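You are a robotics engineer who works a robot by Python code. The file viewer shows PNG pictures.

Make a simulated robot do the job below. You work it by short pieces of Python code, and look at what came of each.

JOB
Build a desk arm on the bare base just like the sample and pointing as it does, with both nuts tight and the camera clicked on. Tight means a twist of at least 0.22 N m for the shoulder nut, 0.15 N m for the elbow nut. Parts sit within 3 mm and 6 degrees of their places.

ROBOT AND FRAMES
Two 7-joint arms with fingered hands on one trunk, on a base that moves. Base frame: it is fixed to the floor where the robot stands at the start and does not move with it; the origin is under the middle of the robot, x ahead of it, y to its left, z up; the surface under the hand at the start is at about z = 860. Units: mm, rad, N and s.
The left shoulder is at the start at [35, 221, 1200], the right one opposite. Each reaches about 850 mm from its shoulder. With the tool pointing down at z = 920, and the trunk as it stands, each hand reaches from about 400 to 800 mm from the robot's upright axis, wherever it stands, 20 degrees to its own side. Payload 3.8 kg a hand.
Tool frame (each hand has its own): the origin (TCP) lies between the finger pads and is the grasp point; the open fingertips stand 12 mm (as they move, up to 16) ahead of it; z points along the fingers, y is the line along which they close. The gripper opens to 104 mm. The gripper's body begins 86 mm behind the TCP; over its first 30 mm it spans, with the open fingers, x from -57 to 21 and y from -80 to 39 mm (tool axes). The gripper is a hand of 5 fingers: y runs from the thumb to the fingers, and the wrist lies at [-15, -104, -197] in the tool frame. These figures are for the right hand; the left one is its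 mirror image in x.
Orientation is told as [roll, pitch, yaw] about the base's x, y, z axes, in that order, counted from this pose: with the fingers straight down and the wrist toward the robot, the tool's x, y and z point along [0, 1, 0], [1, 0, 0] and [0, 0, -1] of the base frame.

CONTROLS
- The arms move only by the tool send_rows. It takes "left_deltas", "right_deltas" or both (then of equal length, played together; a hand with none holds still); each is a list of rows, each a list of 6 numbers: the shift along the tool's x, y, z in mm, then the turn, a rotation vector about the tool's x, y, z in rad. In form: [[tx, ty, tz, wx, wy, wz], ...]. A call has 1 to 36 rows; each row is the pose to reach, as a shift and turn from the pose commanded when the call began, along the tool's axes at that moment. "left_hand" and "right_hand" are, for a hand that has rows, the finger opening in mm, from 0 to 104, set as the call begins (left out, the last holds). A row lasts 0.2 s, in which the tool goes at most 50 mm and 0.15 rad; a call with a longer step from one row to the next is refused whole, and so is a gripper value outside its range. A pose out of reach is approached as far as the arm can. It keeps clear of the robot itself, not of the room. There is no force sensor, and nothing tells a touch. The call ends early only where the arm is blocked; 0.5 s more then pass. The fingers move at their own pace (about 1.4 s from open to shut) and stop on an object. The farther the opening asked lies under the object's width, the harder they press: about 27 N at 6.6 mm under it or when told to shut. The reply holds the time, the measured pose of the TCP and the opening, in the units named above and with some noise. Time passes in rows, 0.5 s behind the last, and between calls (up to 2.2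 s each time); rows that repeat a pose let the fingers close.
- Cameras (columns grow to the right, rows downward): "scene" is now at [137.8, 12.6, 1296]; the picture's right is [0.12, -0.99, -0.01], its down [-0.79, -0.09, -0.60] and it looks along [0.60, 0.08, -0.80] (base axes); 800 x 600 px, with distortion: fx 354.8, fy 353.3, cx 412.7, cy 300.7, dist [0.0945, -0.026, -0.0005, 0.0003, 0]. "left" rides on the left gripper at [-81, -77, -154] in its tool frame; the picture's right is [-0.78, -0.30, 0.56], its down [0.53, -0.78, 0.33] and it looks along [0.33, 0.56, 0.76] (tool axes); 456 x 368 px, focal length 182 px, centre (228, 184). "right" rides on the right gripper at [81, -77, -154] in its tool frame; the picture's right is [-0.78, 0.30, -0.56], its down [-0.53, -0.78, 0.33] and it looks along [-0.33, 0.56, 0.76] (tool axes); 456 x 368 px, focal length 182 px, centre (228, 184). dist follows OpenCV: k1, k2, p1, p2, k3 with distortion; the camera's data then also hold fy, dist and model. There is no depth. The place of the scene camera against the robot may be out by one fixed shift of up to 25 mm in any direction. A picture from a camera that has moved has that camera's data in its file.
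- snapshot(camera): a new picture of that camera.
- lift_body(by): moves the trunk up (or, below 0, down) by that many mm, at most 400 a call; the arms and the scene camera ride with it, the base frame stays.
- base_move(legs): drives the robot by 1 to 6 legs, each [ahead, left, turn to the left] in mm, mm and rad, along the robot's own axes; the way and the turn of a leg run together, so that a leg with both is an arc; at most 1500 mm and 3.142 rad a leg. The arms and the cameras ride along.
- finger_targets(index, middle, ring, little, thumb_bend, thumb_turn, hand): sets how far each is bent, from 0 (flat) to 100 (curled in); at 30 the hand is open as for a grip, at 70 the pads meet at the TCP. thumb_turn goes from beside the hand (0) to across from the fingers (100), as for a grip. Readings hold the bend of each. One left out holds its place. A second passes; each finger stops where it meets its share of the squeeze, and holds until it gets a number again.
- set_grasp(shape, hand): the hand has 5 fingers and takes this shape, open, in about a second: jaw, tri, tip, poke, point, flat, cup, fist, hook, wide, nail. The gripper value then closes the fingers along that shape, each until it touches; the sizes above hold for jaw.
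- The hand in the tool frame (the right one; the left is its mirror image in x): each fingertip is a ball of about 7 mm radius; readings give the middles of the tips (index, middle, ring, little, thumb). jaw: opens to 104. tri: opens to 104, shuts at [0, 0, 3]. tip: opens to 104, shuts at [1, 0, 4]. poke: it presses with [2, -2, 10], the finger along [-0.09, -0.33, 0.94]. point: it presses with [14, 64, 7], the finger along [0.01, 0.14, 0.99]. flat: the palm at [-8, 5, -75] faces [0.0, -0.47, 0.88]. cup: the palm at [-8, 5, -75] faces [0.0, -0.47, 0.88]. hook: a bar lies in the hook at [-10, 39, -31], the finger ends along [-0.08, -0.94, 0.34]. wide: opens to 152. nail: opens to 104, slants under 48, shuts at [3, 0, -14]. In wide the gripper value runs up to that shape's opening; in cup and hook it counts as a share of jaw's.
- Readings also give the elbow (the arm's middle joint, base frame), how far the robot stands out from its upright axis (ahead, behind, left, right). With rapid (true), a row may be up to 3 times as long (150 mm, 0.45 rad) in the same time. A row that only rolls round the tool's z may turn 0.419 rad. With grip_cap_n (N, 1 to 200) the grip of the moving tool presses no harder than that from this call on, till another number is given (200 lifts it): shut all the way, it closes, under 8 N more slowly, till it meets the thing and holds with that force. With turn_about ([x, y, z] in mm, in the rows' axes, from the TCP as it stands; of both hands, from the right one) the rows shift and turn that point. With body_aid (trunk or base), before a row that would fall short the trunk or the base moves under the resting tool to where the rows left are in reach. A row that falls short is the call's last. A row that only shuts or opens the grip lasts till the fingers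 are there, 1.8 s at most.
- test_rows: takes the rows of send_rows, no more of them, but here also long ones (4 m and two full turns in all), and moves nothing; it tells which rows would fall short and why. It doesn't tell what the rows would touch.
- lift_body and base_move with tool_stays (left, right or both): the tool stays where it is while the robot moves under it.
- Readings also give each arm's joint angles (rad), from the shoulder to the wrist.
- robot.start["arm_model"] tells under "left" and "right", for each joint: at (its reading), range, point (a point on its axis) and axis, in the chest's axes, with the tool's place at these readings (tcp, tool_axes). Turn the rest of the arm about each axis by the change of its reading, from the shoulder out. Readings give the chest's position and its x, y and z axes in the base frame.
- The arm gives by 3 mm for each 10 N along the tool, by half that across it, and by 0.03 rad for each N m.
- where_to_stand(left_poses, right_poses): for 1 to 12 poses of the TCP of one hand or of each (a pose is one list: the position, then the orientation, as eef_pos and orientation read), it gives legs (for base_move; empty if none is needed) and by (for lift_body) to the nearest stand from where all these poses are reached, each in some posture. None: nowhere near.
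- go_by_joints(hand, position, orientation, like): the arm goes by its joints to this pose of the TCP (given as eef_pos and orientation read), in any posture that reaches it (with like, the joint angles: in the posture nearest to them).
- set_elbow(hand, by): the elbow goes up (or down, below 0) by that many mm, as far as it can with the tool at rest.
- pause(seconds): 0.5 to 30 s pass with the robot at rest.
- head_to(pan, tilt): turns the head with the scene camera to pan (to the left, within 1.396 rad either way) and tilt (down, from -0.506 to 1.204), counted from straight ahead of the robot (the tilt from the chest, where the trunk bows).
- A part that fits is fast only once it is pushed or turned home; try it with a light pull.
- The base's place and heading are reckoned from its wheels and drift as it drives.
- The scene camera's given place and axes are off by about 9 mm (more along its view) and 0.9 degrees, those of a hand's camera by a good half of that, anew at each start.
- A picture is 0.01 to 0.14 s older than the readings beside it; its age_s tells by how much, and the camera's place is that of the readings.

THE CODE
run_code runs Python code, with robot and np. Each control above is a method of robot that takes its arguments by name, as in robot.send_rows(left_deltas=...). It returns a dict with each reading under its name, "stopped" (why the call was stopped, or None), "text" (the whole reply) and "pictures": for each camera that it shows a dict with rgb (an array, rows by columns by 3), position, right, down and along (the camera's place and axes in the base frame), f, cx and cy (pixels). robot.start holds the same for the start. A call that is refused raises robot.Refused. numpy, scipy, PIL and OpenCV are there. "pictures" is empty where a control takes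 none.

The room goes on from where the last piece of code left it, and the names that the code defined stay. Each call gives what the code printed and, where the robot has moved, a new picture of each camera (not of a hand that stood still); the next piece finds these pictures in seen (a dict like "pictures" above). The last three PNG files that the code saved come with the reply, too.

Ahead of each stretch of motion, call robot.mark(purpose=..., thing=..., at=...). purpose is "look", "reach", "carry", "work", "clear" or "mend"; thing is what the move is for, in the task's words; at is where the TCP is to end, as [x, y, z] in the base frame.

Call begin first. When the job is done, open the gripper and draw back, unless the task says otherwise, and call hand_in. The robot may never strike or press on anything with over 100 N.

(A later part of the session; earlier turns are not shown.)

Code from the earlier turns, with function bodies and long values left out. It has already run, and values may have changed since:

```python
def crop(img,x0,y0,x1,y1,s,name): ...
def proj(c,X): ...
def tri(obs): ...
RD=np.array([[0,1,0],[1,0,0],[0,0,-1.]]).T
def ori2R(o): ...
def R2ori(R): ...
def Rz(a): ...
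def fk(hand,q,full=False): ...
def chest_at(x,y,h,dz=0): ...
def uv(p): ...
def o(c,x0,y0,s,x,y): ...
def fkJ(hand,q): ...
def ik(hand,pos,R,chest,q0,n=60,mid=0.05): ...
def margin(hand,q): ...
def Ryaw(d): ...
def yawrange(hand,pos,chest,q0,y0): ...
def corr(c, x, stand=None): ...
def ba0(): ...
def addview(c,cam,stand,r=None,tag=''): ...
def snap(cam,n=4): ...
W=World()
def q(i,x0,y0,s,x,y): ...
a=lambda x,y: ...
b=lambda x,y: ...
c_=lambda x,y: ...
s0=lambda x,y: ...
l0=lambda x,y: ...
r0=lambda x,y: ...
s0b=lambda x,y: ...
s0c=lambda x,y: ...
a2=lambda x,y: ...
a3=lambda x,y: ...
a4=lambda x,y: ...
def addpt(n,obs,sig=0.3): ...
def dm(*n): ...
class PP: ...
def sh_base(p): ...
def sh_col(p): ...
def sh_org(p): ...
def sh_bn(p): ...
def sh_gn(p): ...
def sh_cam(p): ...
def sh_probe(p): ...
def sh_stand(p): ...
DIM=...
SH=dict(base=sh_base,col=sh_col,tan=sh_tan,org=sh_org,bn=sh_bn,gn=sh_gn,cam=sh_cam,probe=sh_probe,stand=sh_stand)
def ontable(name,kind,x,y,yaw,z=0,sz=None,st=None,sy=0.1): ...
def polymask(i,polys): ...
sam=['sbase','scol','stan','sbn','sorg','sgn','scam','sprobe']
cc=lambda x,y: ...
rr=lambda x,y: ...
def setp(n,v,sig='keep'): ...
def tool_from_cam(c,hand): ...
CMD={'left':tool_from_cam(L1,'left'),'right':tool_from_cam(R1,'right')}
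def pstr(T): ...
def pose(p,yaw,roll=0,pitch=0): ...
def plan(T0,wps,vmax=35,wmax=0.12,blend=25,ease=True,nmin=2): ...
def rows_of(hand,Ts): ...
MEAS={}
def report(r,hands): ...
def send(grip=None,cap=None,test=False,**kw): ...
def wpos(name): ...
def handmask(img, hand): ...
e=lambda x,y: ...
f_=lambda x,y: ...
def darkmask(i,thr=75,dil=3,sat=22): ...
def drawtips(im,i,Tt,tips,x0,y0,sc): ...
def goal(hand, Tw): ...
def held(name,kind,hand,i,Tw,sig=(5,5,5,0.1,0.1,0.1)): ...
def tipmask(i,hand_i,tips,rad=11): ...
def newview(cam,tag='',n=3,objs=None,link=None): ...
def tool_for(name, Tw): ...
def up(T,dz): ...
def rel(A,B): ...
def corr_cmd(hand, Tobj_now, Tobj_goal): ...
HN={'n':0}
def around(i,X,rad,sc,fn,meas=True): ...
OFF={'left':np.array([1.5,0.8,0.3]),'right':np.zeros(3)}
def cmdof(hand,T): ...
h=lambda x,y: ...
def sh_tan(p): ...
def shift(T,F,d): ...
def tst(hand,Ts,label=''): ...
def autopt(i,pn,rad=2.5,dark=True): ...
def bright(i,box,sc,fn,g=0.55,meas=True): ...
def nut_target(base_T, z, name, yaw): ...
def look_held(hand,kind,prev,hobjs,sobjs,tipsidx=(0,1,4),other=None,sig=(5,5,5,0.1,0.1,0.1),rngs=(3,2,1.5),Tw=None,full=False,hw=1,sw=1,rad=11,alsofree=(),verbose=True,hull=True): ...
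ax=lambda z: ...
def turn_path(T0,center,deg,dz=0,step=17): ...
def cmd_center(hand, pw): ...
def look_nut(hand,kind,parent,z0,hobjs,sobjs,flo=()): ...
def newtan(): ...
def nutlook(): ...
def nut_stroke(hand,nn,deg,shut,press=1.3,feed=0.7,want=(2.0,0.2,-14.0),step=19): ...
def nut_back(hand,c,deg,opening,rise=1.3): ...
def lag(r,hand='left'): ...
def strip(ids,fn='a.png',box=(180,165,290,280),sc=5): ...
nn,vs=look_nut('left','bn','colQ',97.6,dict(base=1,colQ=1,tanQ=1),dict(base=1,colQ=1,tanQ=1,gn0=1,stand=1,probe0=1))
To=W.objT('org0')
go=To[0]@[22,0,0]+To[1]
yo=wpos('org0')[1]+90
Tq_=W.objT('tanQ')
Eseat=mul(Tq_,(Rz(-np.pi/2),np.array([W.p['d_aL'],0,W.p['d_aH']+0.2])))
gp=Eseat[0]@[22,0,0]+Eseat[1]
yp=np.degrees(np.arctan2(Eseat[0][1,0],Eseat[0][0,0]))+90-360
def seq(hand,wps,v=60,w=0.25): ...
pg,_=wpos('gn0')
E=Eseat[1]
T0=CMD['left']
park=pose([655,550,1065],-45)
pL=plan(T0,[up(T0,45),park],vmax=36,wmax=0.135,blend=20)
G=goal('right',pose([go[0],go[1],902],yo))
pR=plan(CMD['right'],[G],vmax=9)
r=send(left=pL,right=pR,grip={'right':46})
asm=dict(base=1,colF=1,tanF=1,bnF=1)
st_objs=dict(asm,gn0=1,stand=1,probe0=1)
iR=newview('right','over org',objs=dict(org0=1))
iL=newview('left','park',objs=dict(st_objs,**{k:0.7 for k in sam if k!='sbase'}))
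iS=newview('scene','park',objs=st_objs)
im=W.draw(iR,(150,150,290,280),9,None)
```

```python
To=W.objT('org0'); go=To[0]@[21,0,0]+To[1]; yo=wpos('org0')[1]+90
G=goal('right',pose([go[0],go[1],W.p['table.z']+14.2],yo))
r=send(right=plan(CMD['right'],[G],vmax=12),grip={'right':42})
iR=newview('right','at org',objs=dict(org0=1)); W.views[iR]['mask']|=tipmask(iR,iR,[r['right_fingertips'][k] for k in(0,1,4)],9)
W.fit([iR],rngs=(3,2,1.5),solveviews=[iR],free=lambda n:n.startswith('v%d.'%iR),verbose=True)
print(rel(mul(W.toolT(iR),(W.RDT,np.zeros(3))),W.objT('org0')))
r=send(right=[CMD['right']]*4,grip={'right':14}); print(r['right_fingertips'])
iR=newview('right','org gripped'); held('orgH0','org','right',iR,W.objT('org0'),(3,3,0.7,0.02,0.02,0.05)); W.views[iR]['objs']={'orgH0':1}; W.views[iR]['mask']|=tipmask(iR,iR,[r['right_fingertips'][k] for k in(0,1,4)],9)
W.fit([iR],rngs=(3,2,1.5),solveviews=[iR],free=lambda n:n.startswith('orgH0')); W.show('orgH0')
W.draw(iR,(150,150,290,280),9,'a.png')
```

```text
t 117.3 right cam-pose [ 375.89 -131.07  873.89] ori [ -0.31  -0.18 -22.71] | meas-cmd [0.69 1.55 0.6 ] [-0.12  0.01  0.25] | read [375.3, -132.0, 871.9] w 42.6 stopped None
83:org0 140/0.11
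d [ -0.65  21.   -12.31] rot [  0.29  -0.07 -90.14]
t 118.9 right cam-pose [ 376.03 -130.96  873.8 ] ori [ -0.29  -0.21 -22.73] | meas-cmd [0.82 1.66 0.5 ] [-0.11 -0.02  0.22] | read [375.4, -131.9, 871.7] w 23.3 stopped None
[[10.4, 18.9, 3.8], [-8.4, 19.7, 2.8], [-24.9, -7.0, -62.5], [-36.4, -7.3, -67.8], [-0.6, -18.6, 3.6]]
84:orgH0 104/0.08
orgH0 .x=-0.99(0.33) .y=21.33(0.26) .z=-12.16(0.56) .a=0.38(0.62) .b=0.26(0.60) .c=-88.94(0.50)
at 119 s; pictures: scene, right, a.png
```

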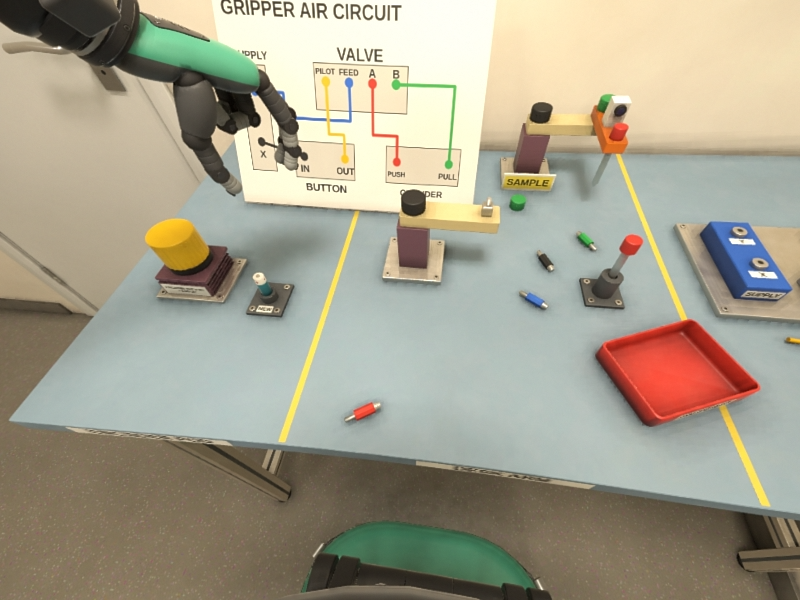

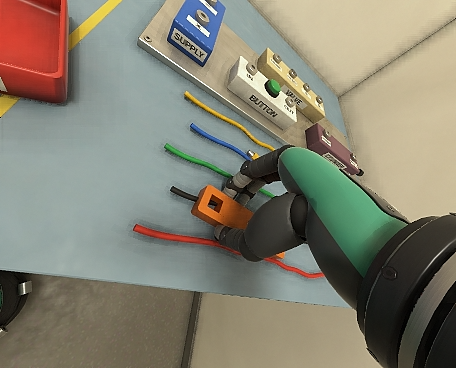

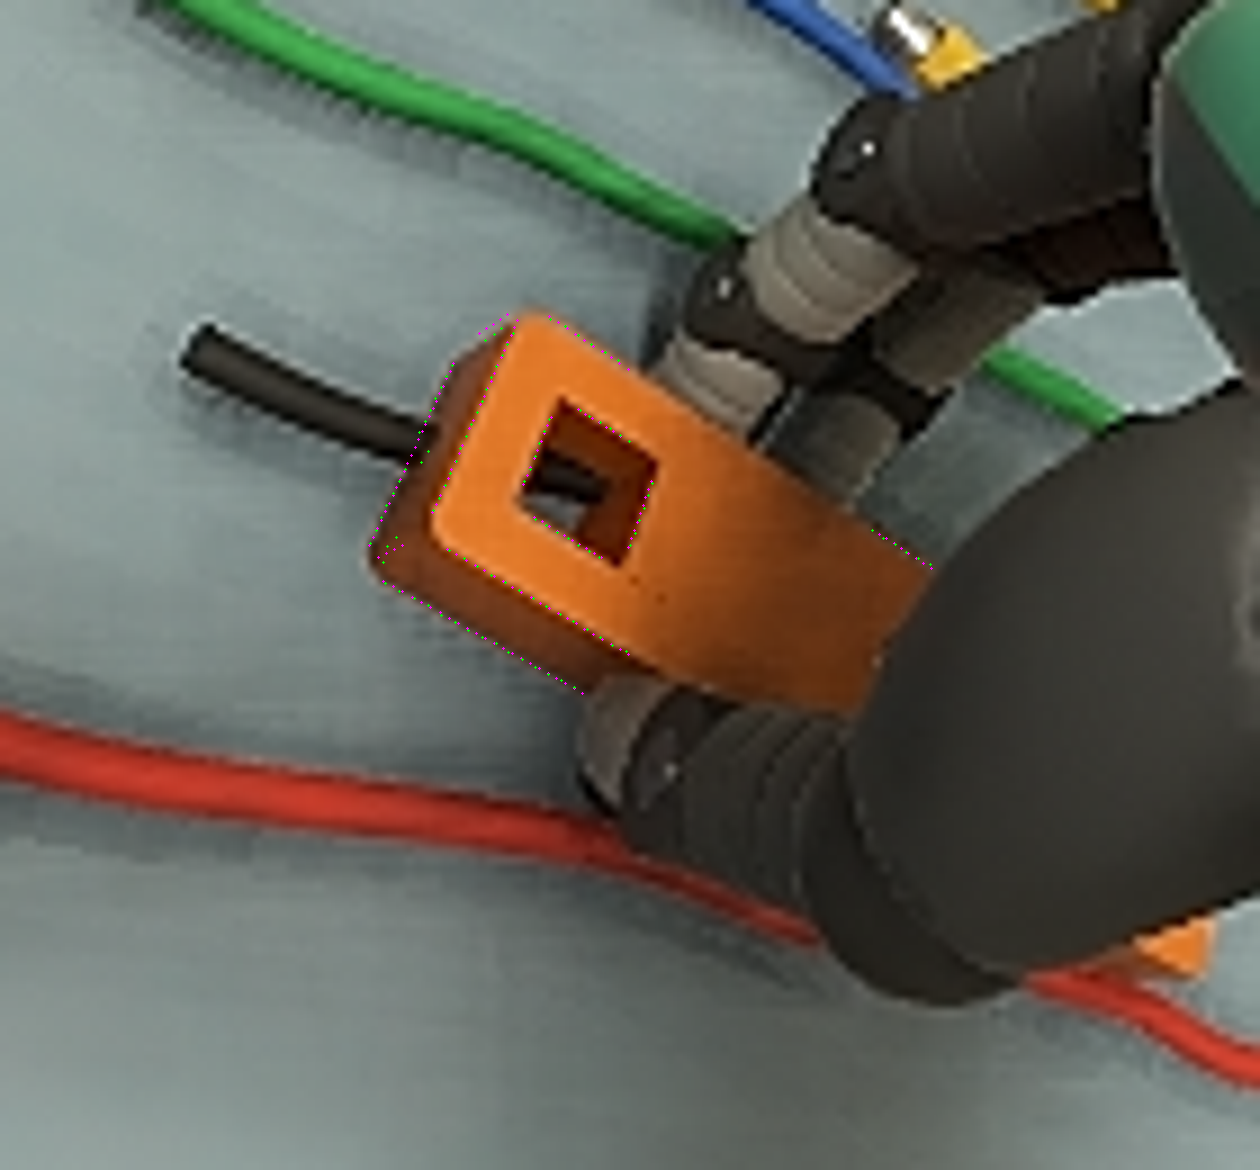

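```python
MEAS['right']=W.toolT(iR)
Tq_=W.objT('tanF'); Eseat=mul(Tq_,(Rz(-np.pi/2),np.array([W.p['d_aL'],0,W.p['d_aH']+0.2])))
Eseat=(Rz(np.arctan2(Eseat[0][1,0],Eseat[0][0,0])),Eseat[1])
Tg=goal('right',tool_for('orgH0',up(Eseat,W.p['d_s2H']+7))); print(pstr(Tg))
robot.mark(purpose='carry',thing='forearm (orange link)',at=up(Tg,-31)[1].round(1).tolist())
C0=CMD['right']
r=send(right=[up(C0,d) for d in(6,18,36,58)])
```

```text
[ 658.55  289.94 1010.47] ori [  -0.29   -0.2  -103.01]
t 120.2 right cam-pose [ 375.87 -130.76  932.64] ori [ -0.31  -0.37 -22.87] | meas-cmd [0.66 1.86 1.35] [-0.18 -0.17  0.09] | read [376.3, -130.5, 930.9] w 23.2 stopped None
at 120 s; pictures: scene, right
```

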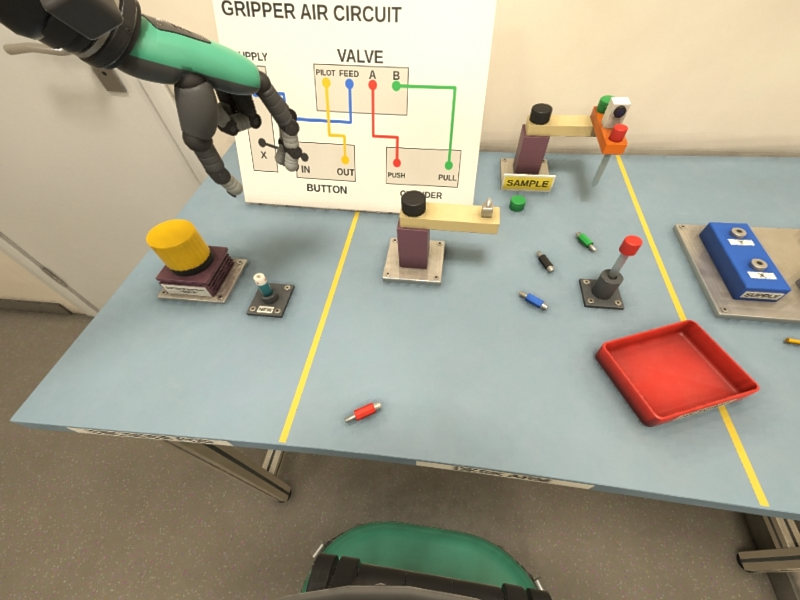

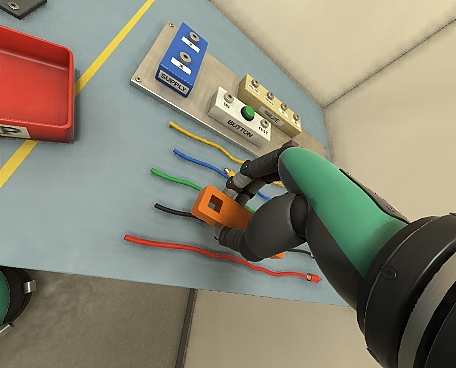

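```python
C0=CMD['right']
path=plan(C0,[pose([450,-70,1020],-36),pose([610,190,1028],-84),up(Tg,8),Tg],vmax=38,wmax=0.135,blend=35)
print(len(path)); rr_=tst('right',path)
if 'every row' in rr_['text']:
    r=send(right=path); print(r['right_joint angles'],r['right_elbow'])
```

```text
16
 every row is in reach
t 123.9 right cam-pose [ 659.59  291.97 1008.47] ori [  -0.35   -0.13 -103.02] | meas-cmd [ 1.04  2.03 -2.  ] [ 0.08  0.04 -0.01] | read [659.9, 293.1, 1006.5] w 22.8 stopped None
[1.908, 0.026, -1.932, 1.194, -1.482, 1.934, -0.478] [445.5, 166.9, 1266.4]
at 124 s; pictures: scene, right
```

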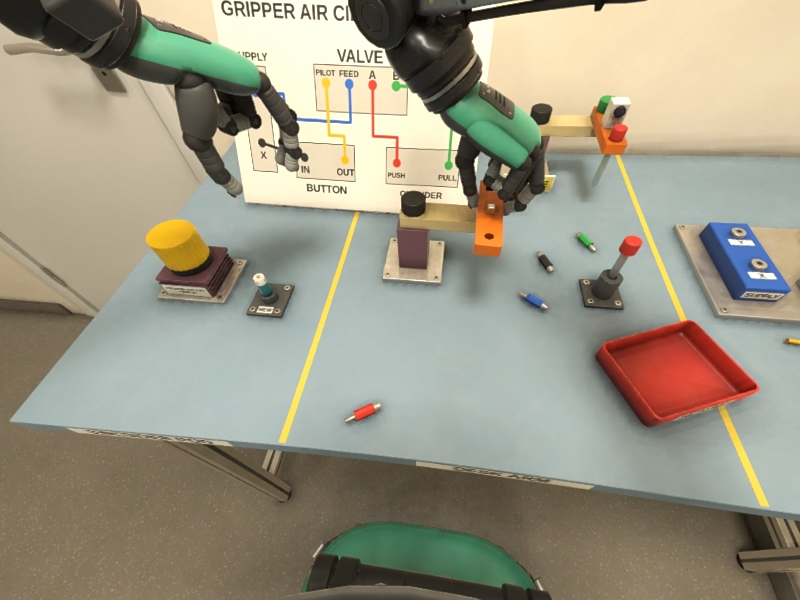

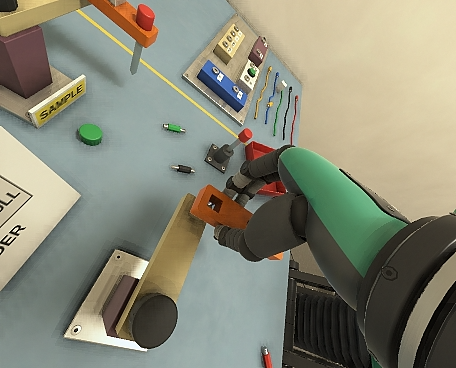

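```python
hob=dict(asm,gn0=1,stand=1,probe0=1,sorg=0.5,sprobe=0.5,scol=0.5)
nm,vs=look_held('right','org','orgH0',hob,st_objs,other=dict(asm,gn0=1),rad=9,full=True,hull=False)
W.show('mright','colF','tanF')
def eseat():
    Tq_=W.objT('tanF'); E=mul(Tq_,(Rz(-np.pi/2),np.array([W.p['d_aL'],0,W.p['d_aH']+0.2]))); return (Rz(np.arctan2(E[0][1,0],E[0][0,0])),E[1])
Eseat=eseat(); print(rel(Eseat,W.objT(nm,vs[0])))
bright(vs[0],(90,170,290,368),6,'a.png');bright(vs[1],(390,160,530,270),9,'b.png');bright(vs[2],(230,40,350,190),8,'c.png')
```

```text
85:base 78/0.24 85:colF 105/0.16 85:tanF 296/0.13 85:bnF 91/0.29 85:gn0 56/0.17 85:stand 71/0.17 85:probe0 45/0.13 85:sorg 119/0.07 85:sprobe 88/0.12 85:scol 147/0.33 85:orgH_28 103/0.19 86:base 114/0.11 86:colF 90/0.15 86:tanF 139/0.33 86:bnF 58/0.16 86:gn0 8/0.21 86:stand 122/0.13 86:probe0 78/0.09 86:orgH_28 110/0.17 87:base 33/0.12 87:colF 79/0.15 87:tanF 160/0.21 87:bnF 44/0.13 87:gn0 24/0.15 87:orgH_28 171/0.18
orgH_28. x=-0.76(0.48) y=21.86(0.43) z=-12.53(0.61) a=1.43(0.21) b=0.12(0.47) c=-89.53(0.19)
v85. x=0.16(0.44) y=0.19(0.44) z=0.55(0.39) a=-0.06(0.06) b=0.11(0.07) c=-0.06(0.06)
v86. x=-0.00(0.31) y=-0.01(0.30) z=-0.11(0.23) a=0.01(0.03) b=-0.01(0.03) c=0.01(0.03)
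v87. x=0.07(0.41) y=-0.23(0.39) z=-0.43(0.40) a=0.07(0.06) b=0.07(0.06) c=-0.01(0.07)
mright .x=-3.50(0.52) .y=4.57(0.45) .z=-0.43(0.60) .a=0.33(0.07) .b=0.30(0.07) .c=-0.58(0.06)
colF .x=-0.05(0.21) .y=0.08(0.15) .z=10.69(0.26) .a=-0.07(0.13) .b=-0.12(0.13) .c=-0.58(0.22)
tanF .x=0.15(0.10) .y=0.14(0.13) .z=80.23(0.23) .a=0.41(0.17) .b=-0.36(0.23) .c=-90.74(0.22)
d [ 0.25  0.18 27.8 ] rot [ 0.02  0.94 -0.97]
at 124 s; pictures: a.png, b.png, c.png
```

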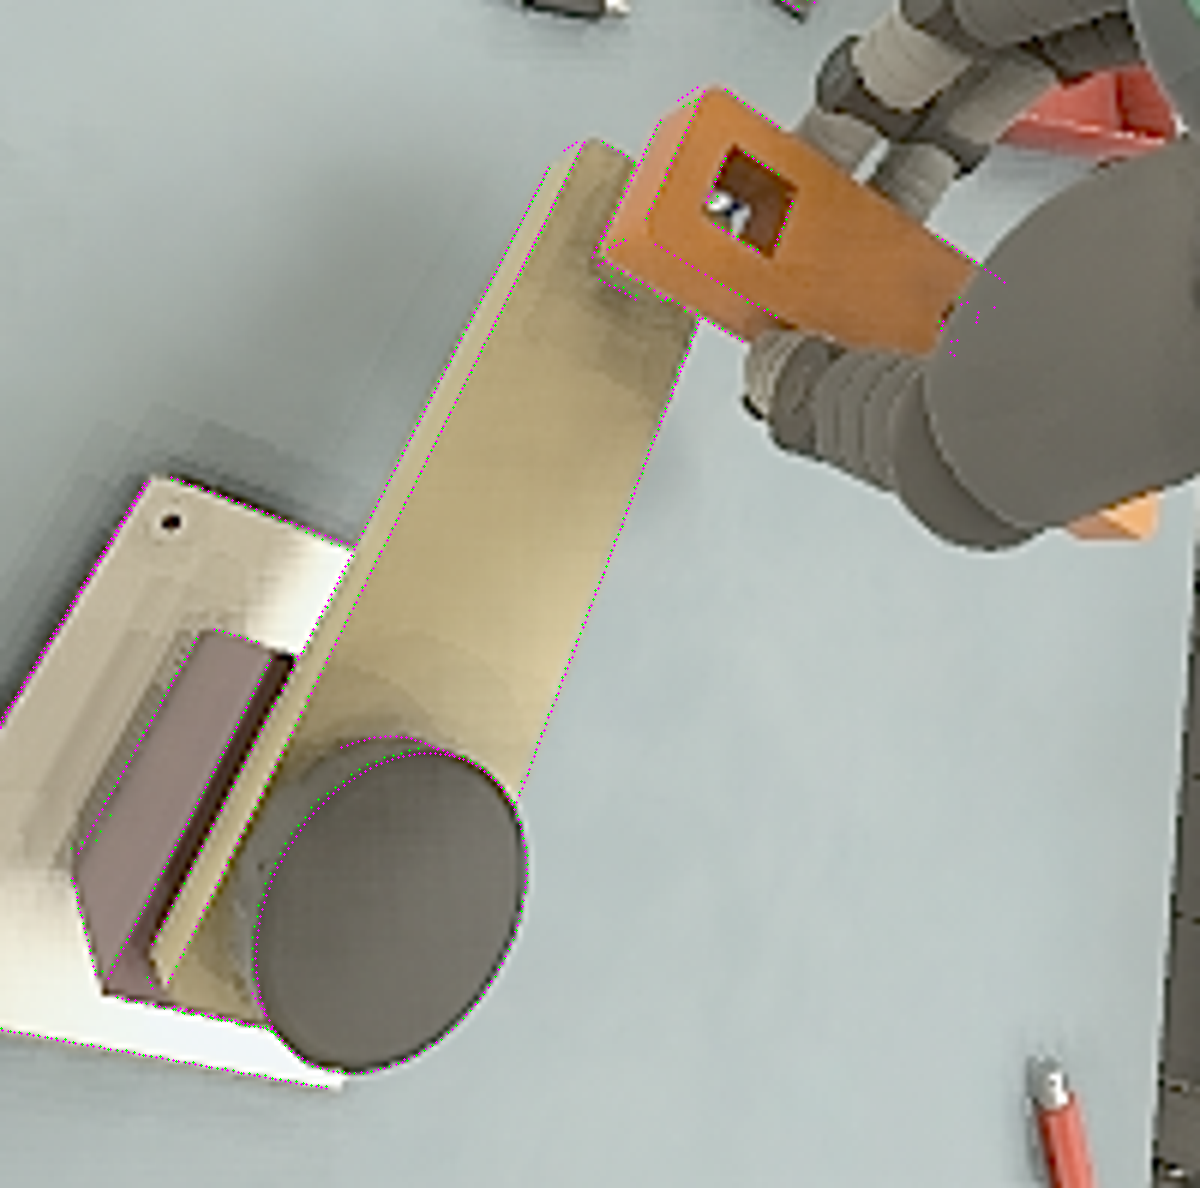

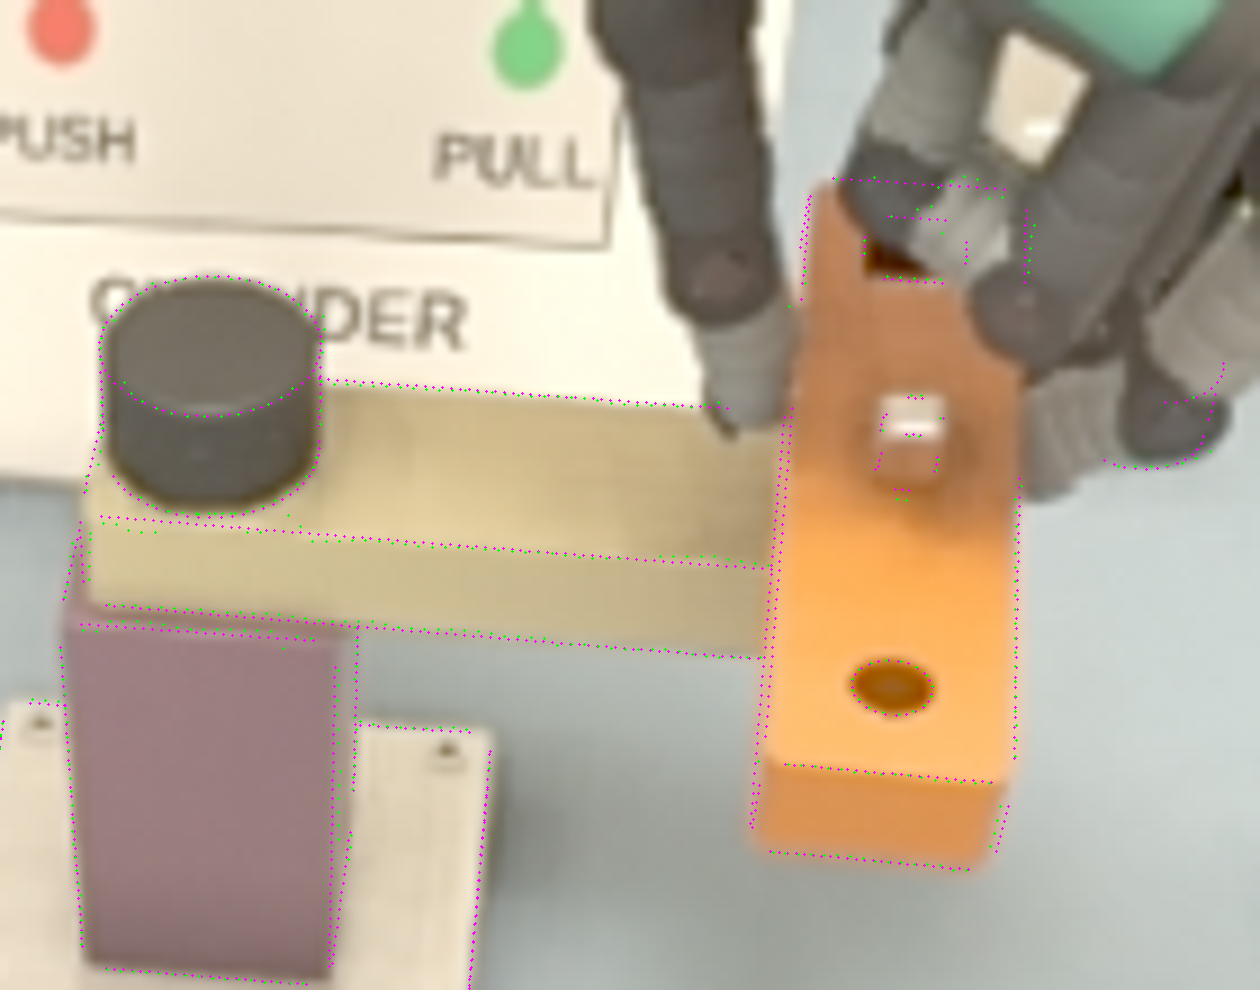

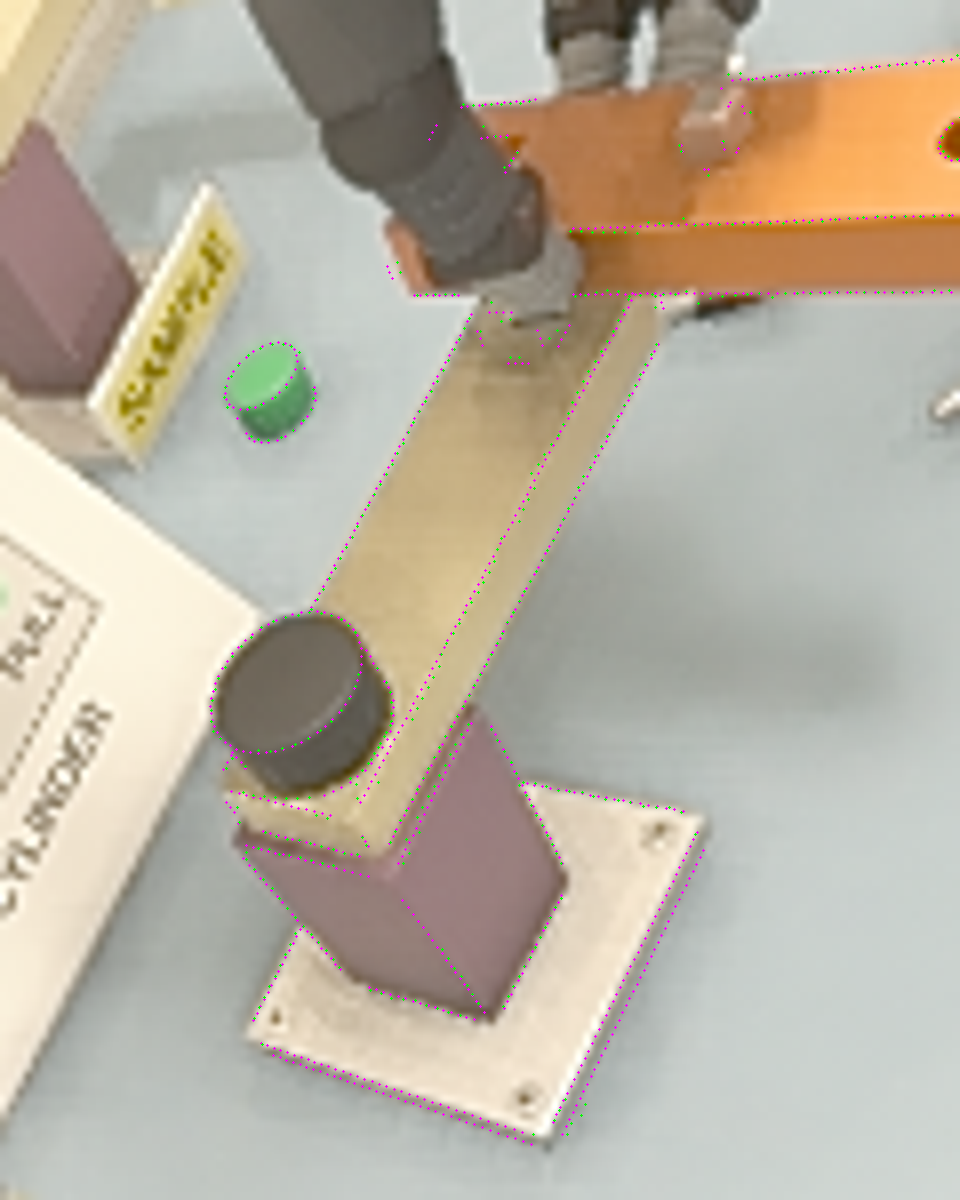

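```python
Ta=corr_cmd('right',W.objT(nm,vs[0]),up(Eseat,17))
r=send(right=plan(CMD['right'],[up(Ta,7),Ta],vmax=6,blend=0,ease=False,nmin=3))
nm,vs=look_held('right','org',nm,hob,st_objs,other=dict(asm,gn0=1),rad=9,hull=False,verbose=False)
print(rel(Eseat,W.objT(nm,vs[0])))
```

```text
t 124.9 right cam-pose [659.44 291.33 997.92] ori [  -1.38   -0.24 -102.06] | meas-cmd [ 0.47  1.67 -2.1 ] [-0.01  0.15 -0.03] | read [660.3, 290.3, 999.1] w 22.8 stopped None
orgH_29. x=-0.84(0.19) y=22.00(0.14) z=-12.39(0.25) a=1.51(0.19) b=0.00(0.44) c=-89.37(0.16)
v88. x=0.86(0.13) y=-0.47(0.17) z=0.04(0.10) a=0.03(0.03) b=0.05(0.04) c=-0.06(0.03)
v89. x=-0.06(0.30) y=0.07(0.30) z=-0.18(0.21) a=0.00(0.03) b=-0.01(0.03) c=0.01(0.02)
v90. x=0.13(0.39) y=-0.20(0.36) z=-0.45(0.35) a=0.07(0.06) b=0.06(0.06) c=-0.04(0.06)
d [ 0.07  1.05 17.98] rot [0.26 0.07 0.22]
at 125 s; pictures: scene, right
```

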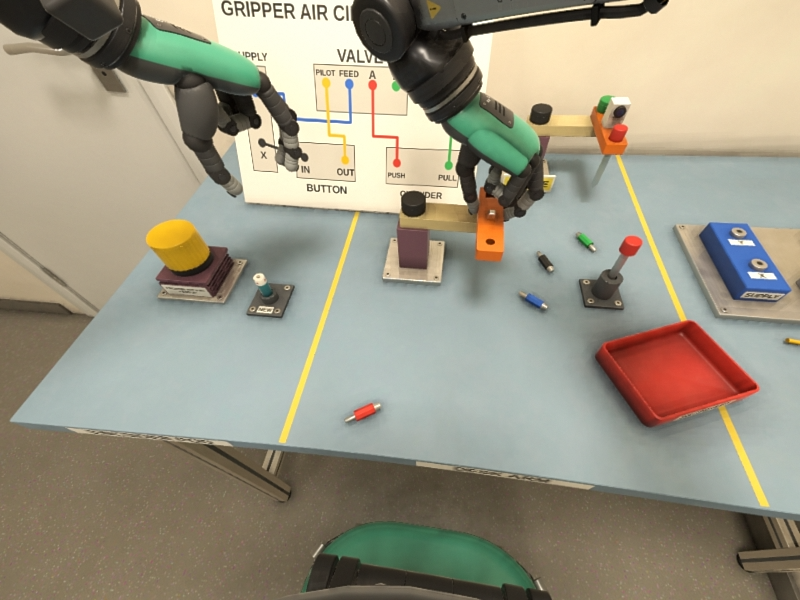

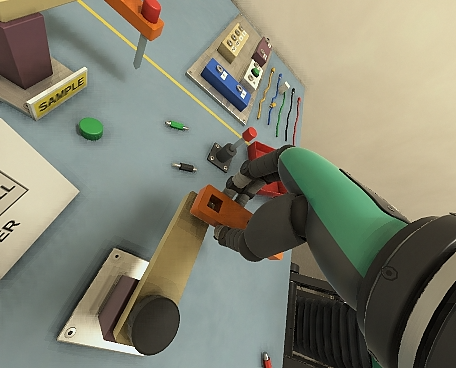

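```python
Ta=corr_cmd('right',W.objT(nm,vs[0]),up(Eseat,17.0)); Ta=(CMD['right'][0],Ta[1])
robot.mark(purpose='work',thing='forearm (orange link)',at=up(Ta,-17)[1].round(1).tolist())
r=send(right=[Ta,up(Ta,-1.5),up(Ta,-3),up(Ta,-4.2),up(Ta,-5)])
nm,vs=look_held('right','org',nm,hob,st_objs,other=dict(asm,gn0=1),rad=9,hull=False,verbose=False)
print(rel(Eseat,W.objT(nm,vs[0])))
```

```text
t 126.1 right cam-pose [660.43 292.57 993.98] ori [  -1.31   -0.29 -102.13] | meas-cmd [ 1.16  1.87 -0.08] [-0.07  0.09 -0.09] | read [660.8, 292.1, 992.9] w 22.8 stopped None
orgH_30. x=-0.70(0.19) y=21.87(0.14) z=-12.62(0.26) a=1.51(0.20) b=0.27(0.44) c=-89.55(0.16)
v91. x=0.63(0.13) y=-0.31(0.17) z=0.04(0.10) a=0.01(0.03) b=0.02(0.04) c=-0.17(0.03)
v92. x=-0.00(0.30) y=0.04(0.30) z=-0.21(0.21) a=0.00(0.03) b=-0.01(0.03) c=0.01(0.02)
v93. x=0.16(0.39) y=-0.12(0.37) z=-0.29(0.36) a=0.08(0.06) b=0.06(0.06) c=-0.02(0.06)
d [-0.6  -0.48 13.62] rot [-0.02  0.1   0.05]
at 126 s; pictures: scene, right
```

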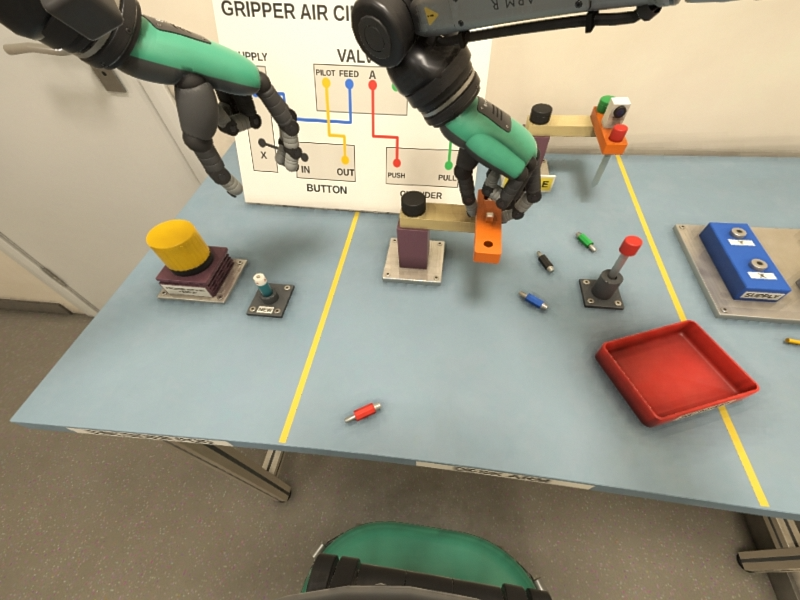

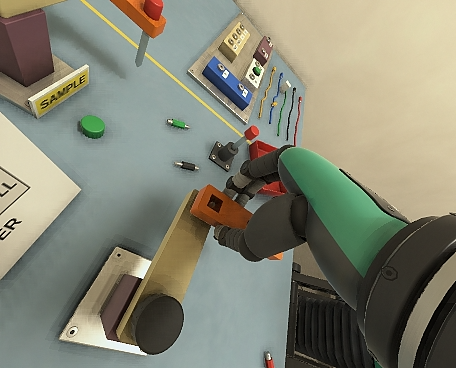

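```python
Tq=CMD['right']
path=[shift(Tq,Eseat,d) for d in[(0.6,0.45,-0.3),(0.6,0.45,-1.2),(1.2,0.5,-1.8),(0.6,1.1,-2.1),(0.0,0.5,-2.4),(0.6,-0.1,-2.6),(0.6,0.45,-2.8)]]
r=send(right=path)
nm,vs=look_held('right','org',nm,hob,st_objs,other=dict(asm,gn0=1),rad=9,hull=False,verbose=False)
print(rel(Eseat,W.objT(nm,vs[0])))
```

```text
t 127.6 right cam-pose [659.02 292.73 991.7 ] ori [  -1.46   -0.28 -102.05] | meas-cmd [0.43 2.35 0.44] [-0.03  0.24 -0.01] | read [660.5, 292.1, 990.0] w 22.4 stopped None
orgH_31. x=-0.69(0.19) y=22.41(0.15) z=-12.26(0.26) a=2.35(0.20) b=0.32(0.46) c=-89.48(0.16)
v94. x=0.15(0.12) y=-0.39(0.16) z=0.59(0.10) a=0.02(0.03) b=-0.03(0.03) c=-0.02(0.03)
v95. x=0.00(0.30) y=0.01(0.30) z=-0.20(0.21) a=0.00(0.03) b=-0.01(0.03) c=0.01(0.02)
v96. x=0.09(0.40) y=-0.19(0.37) z=-0.34(0.36) a=0.07(0.06) b=0.06(0.06) c=-0.05(0.06)
d [-0.16 -0.16 10.86] rot [-0.04  0.92  0.12]
at 128 s; pictures: scene, right
```

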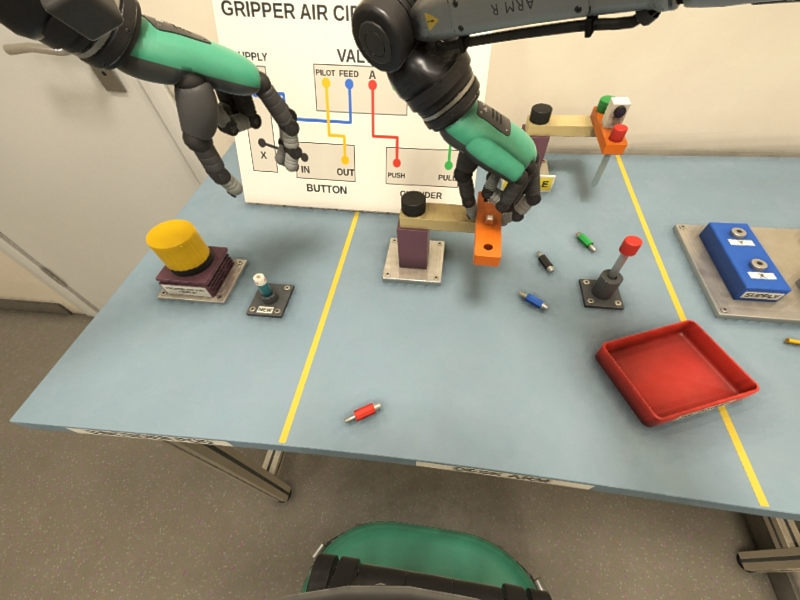

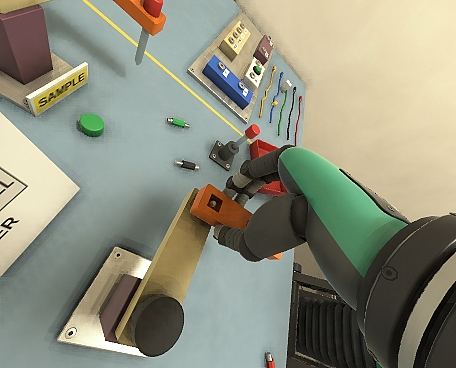

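```python
def refit_asm(vs,nm=None,extra=()):
    # a fresh pose of the whole assembly (column with its clamped parts) for these views
    HN['n']+=1; k=HN['n']; mp={'colF':'colT%d'%k}
    W.addobj(mp['colF'],SH['col'],DIM['col'],W.v6('colF'),[0.4,0.4,0.5,0.02,0.02,0.02],'base')
    for n in [x for x in ('tanF','bnF','orgF','gnF','camF') if x in W.obj]:
        o_=W.obj[n]; mp[n]=n[:-1]+'T%d'%k; W.addobj(mp[n],o_['shape'],o_['dims'],W.v6(n),[None]*6,mp[o_['parent']])
    for i in vs:
        ob=W.views[i]['objs']
        for n in list(ob):
            if n in mp: ob[mp[n]]=ob.pop(n); W.meas.pop((i,n),None)
    gs=[W.views[i]['g']+'.' for i in vs]+[mp['colF']+'.']+([nm+'.'] if nm else [])+list(extra)
    W.fit(vs,rngs=(2.5,2,1.5),solveviews=vs,free=lambda n:any(n.startswith(g) for g in gs),verbose=False)
    W.show(mp['colF']+'.'); return mp
def eseat_of(t): return mul(W.objT(t),(Rz(-np.pi/2),np.array([W.p['d_aL'],0,W.p['d_aH']+0.2])))
mp=refit_asm(vs,nm); e=mul(inv(eseat_of(mp['tanF'])),W.objT(nm,vs[0])); print(rel(eseat_of(mp['tanF']),W.objT(nm,vs[0])))
if e[1][2]<12.2:
    Tq=CMD['right']
    r=send(right=[up(Tq,-d) for d in(2,5,8,10.5,12,13)])
    nm,vs=look_held('right','org',nm,hob,st_objs,other=dict(asm,gn0=1),rad=9,hull=False,verbose=False)
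    mp=refit_asm(vs,nm); print(rel(eseat_of(mp['tanF']),W.objT(nm,vs[0])))
    bright(vs[2],(230,50,350,190),8,'c.png')
```

```text
colT32. x=-0.13(0.19) y=0.26(0.12) z=10.69(0.17) a=-0.02(0.08) b=0.00(0.09) c=-0.58(0.06)
d [-0.19 -0.23 10.89] rot [0.34 0.58 0.15]
t 129.0 right cam-pose [659.08 290.85 980.75] ori [  -1.26   -0.24 -102.11] | meas-cmd [0.49 0.47 2.49] [-0.04  0.04 -0.08] | read [661.2, 289.5, 979.1] w 22.4 stopped None
orgH_33. x=-0.53(0.22) y=22.62(0.15) z=-12.25(0.28) a=2.82(0.21) b=0.71(0.45) c=-89.02(0.17)
v97. x=-0.66(0.12) y=1.09(0.17) z=-0.63(0.10) a=0.15(0.03) b=0.10(0.04) c=-0.03(0.03)
v98. x=-0.39(0.30) y=0.07(0.30) z=-0.30(0.22) a=0.01(0.03) b=0.00(0.03) c=-0.00(0.02)
v99. x=0.26(0.40) y=0.39(0.37) z=-0.80(0.38) a=0.07(0.06) b=0.14(0.06) c=-0.01(0.06)
colT34. x=-0.14(0.19) y=0.42(0.13) z=10.79(0.16) a=0.49(0.08) b=-0.02(0.09) c=-0.23(0.06)
d [-0.47  0.46  0.73] rot [ 0.65  0.99 -0.12]
at 129 s; pictures: scene, right, c.png
```

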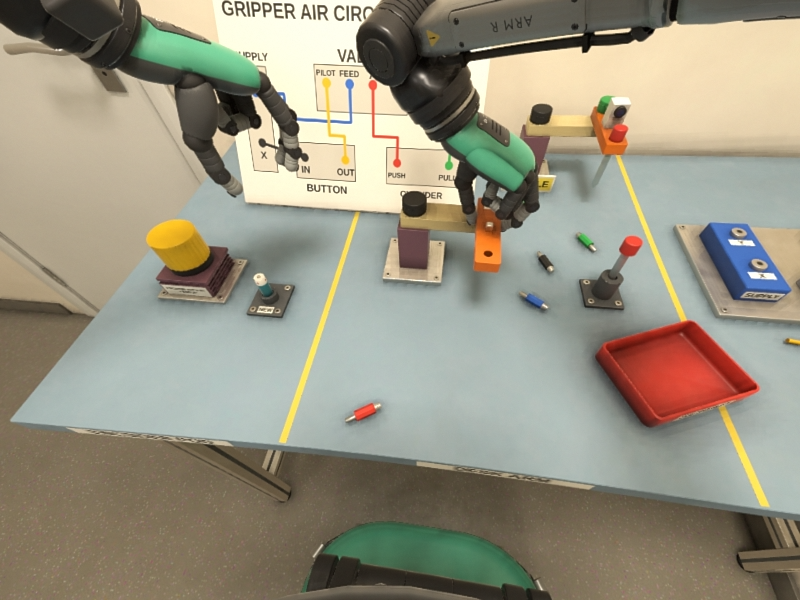

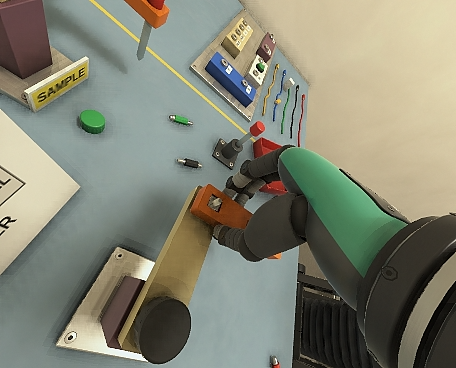

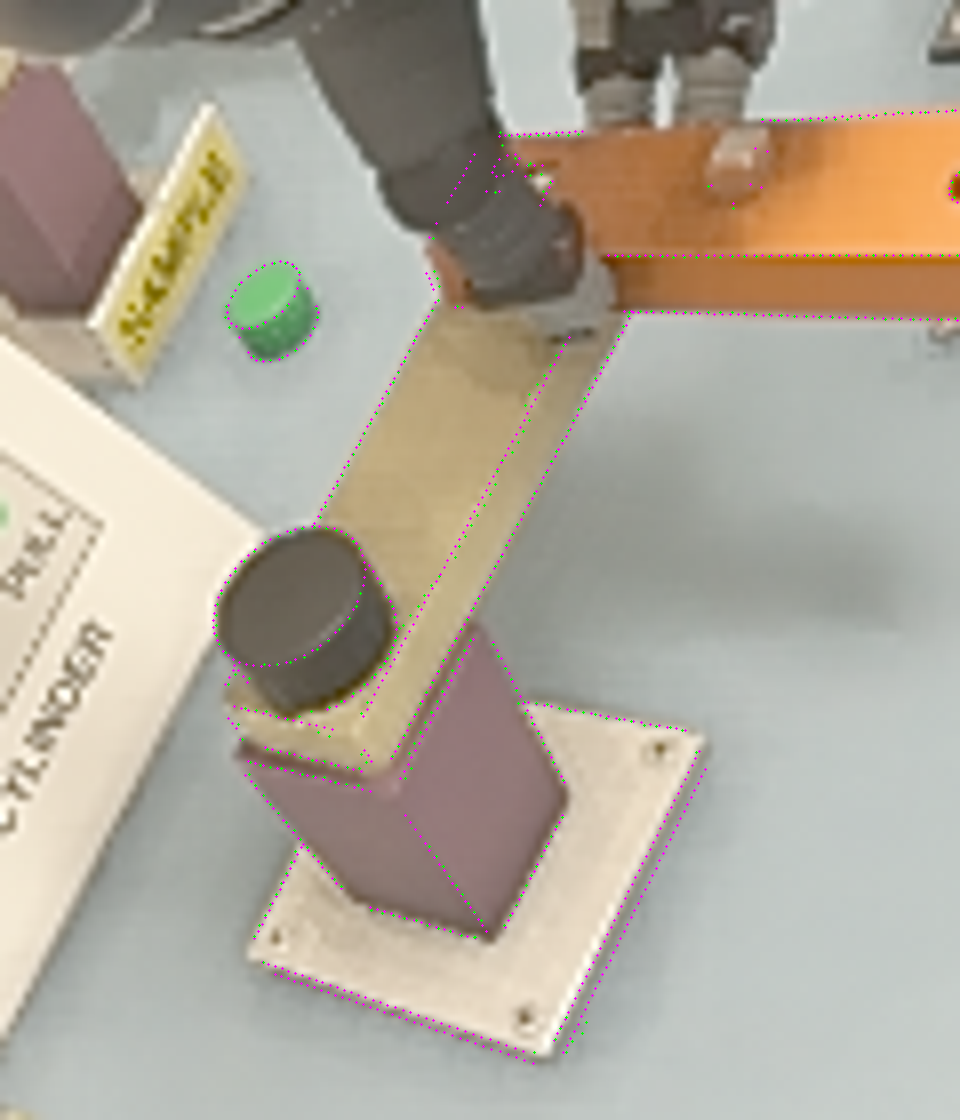

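```python
crop(np.clip(W.views[97]['img'],0,255).astype(np.uint8),0,40,130,150,9,'a.png')
iv=97
print(W.proj(97,W.objT('gn0')[1]))
ob1=[q(3,485,80,8,150,732),q(99,230,50,8,92,322)];ob2=[q(3,485,80,8,568,745),q(99,230,50,8,211,101)];ob3=[q(3,485,80,8,131,862),q(99,230,50,8,140,383)]
for ob in(ob1,ob2,ob3):
    X,e=W.tri(ob); print(X,uv(X),e)
print(W.objT('gn0')[1],uv(W.objT('gn0')[1]))
pg=W.objT('gn0')[1]; E=W.objT(nm,vs[0])[1]
for yg in(-55,-40,-25):
    wps=[up(CMD['right'],45),pose([750,215,1030],yg-15),pose([pg[0],pg[1],930],yg),pose([pg[0],pg[1],873],yg),pose([pg[0],pg[1],940],yg),pose([750,235,1025],-10),pose([E[0],E[1],1020],15)]+[pose([E[0],E[1],1000],y) for y in(15,25,35,0,-40,-80,-100,-110)]
    s=seq('right',wps,v=70,w=0.4); tst('right',s[:36],'R %d n=%d'%(yg,len(s)))
print([round(np.degrees(R2ori(t[0])[2])) for t in s])
```

```text
[[ 92.23 125.09]]
[875.38 208.4  896.34] [824.64 360.12] [array([ 0.05, -0.12]), array([0.05, 0.06])]
[860.1  118.01 895.19] [825.61 268.45] [array([-0.03,  0.06]), array([-0.02, -0.03])]
[875.27 206.11 862.31] [824.93 357.85] [array([ 0.13, -0.28]), array([0.12, 0.16])]
[823.94 189.55 859.56] [777.35 332.47]
R -55 n=17 every row is in reach
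R -40 n=17 every row is in reach
R -25 n=18 every row is in reach
[-95, -73, -50, -36, -28, -25, -25, -18, -10, 10, 25, 23, 1, -21, -44, -66, -88, -110]
at 129 s; pictures: scene, a.png
```

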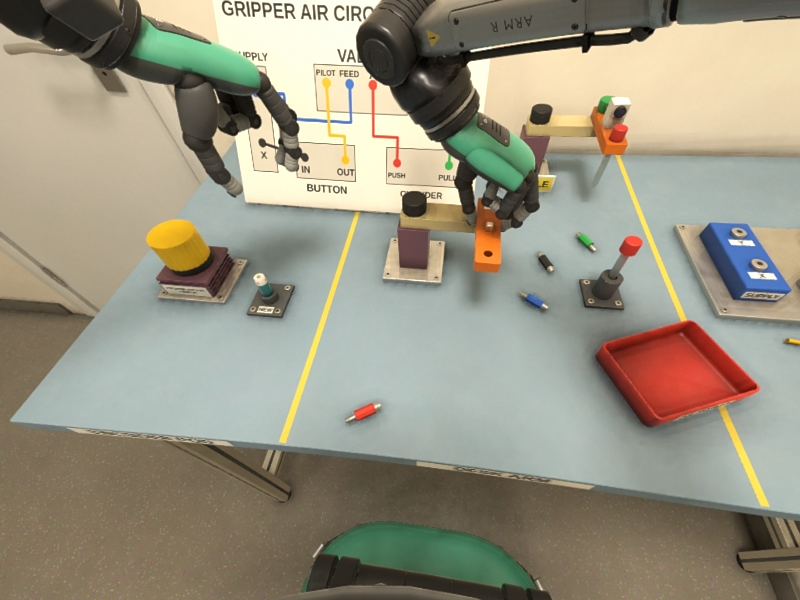

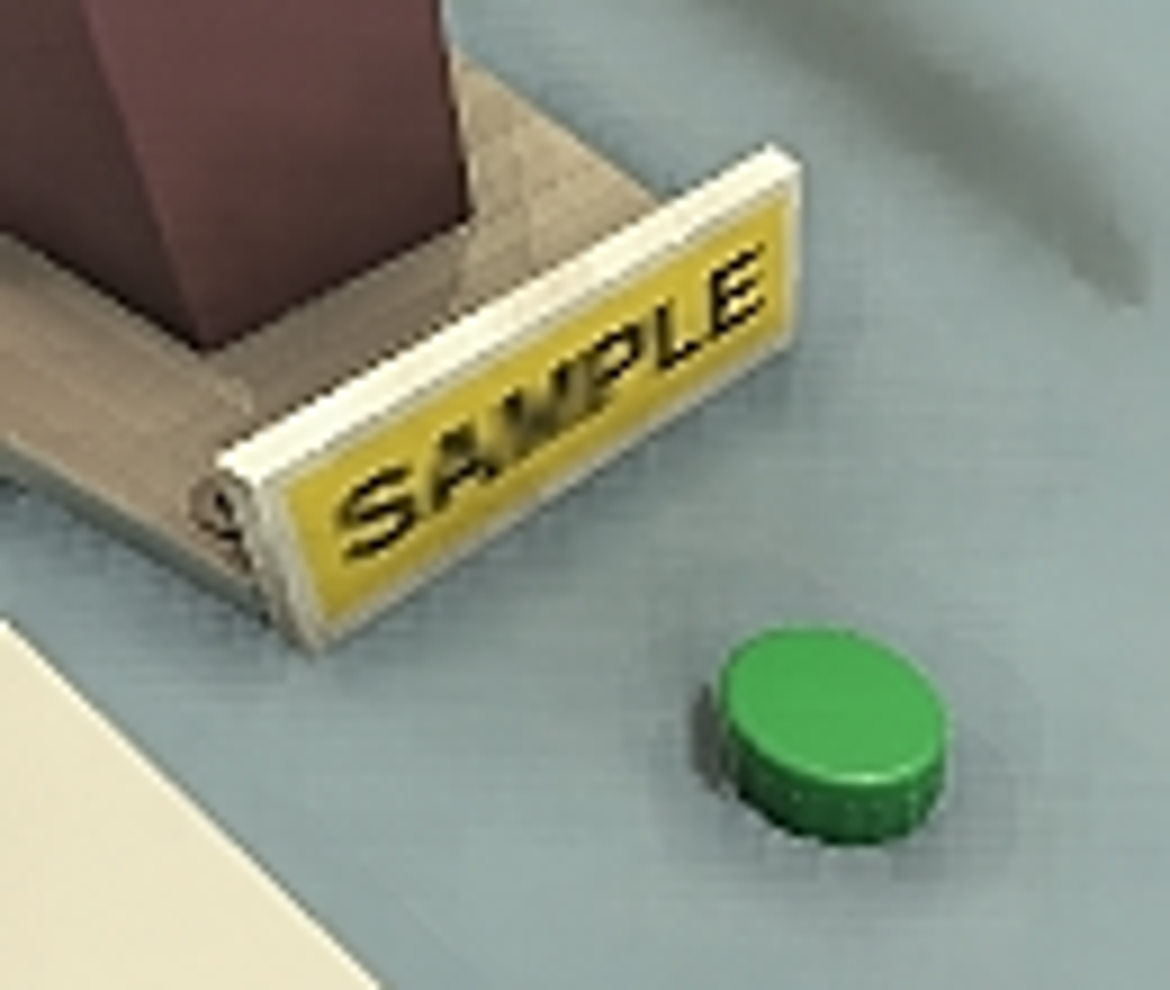

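```python
Tn=up(CMD['right'],1.5)
robot.mark(purpose='clear',thing='forearm (orange link)',at=up(Tn,42)[1].round(1).tolist())
r=send(right=[Tn]*4,grip={'right':46})
OFF['right']=np.array([0.7,1.5,0.3]); yg=-52; Rg=Ryaw(yg)
A=cmdof('right',(Rg,pg+Rg@[0,-4,0]+[0,0,58]))
robot.mark(purpose='reach',thing='elbow nut (green)',at=[float(pg[0]),float(pg[1]),873.0])
path=plan(Tn,[up(Tn,46),cmdof('right',pose([790,212,1020],yg-8)),up(A,45),A],vmax=30,wmax=0.135,blend=20)
for T in path: print(pstr(T))
tst('right',path)
r=send(right=path[:2]+path[2:]); print(r['right_joint angles'],r['right_elbow'],r['right_fingertips'])
```

```text
t 130.2 right cam-pose [659.58 291.86 979.25] ori [  -1.43   -0.2  -102.01] | meas-cmd [ 0.99  1.48 -0.51] [0.04 0.19 0.02] | read [658.5, 292.7, 979.5] w 46.4 stopped None
[658.59 290.38 994.65] ori [  -1.23   -0.2  -102.04]
[ 661.73  288.46 1023.43] ori [  -1.21   -0.18 -101.03]
[ 685.51  273.93 1024.51] ori [ -1.    -0.08 -93.38]
[ 709.38  259.34 1023.41] ori [ -0.77  -0.01 -85.7 ]
[ 733.25  244.75 1022.3 ] ori [ -0.54   0.03 -78.03]
[ 757.12  230.17 1021.19] ori [ -0.31   0.04 -70.35]
[ 781.01  215.57 1019.91] ori [ -0.08   0.02 -62.67]
[ 799.33  204.35 1001.4 ] ori [  0.     0.   -57.45]
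[813.06 195.94 976.34] ori [  0.     0.   -53.96]
[820.76 191.22 948.54] ori [  0.   0. -52.]
[820.78 191.21 927.68] ori [  0.   0. -52.]
[820.78 191.21 917.26] ori [  0.   0. -52.]
 every row is in reach
t 133.2 right cam-pose [820.29 192.41 916.45] ori [  0.01  -0.05 -52.09] | meas-cmd [-0.49  1.21 -0.81] [-0.03 -0.04 -0.09] | read [820.9, 191.3, 915.7] w 46.2 stopped None
[1.724, 0.059, -2.117, 0.798, -1.817, 1.185, -1.531] [447.8, 151.6, 1206.2] [[8.6, 30.1, 4.5], [-7.9, 30.1, 3.7], [-25.0, -7.0, -55.7], [-36.6, -8.8, -62.0], [-0.6, -31.0, 3.1]]
at 133 s; pictures: scene, right
```

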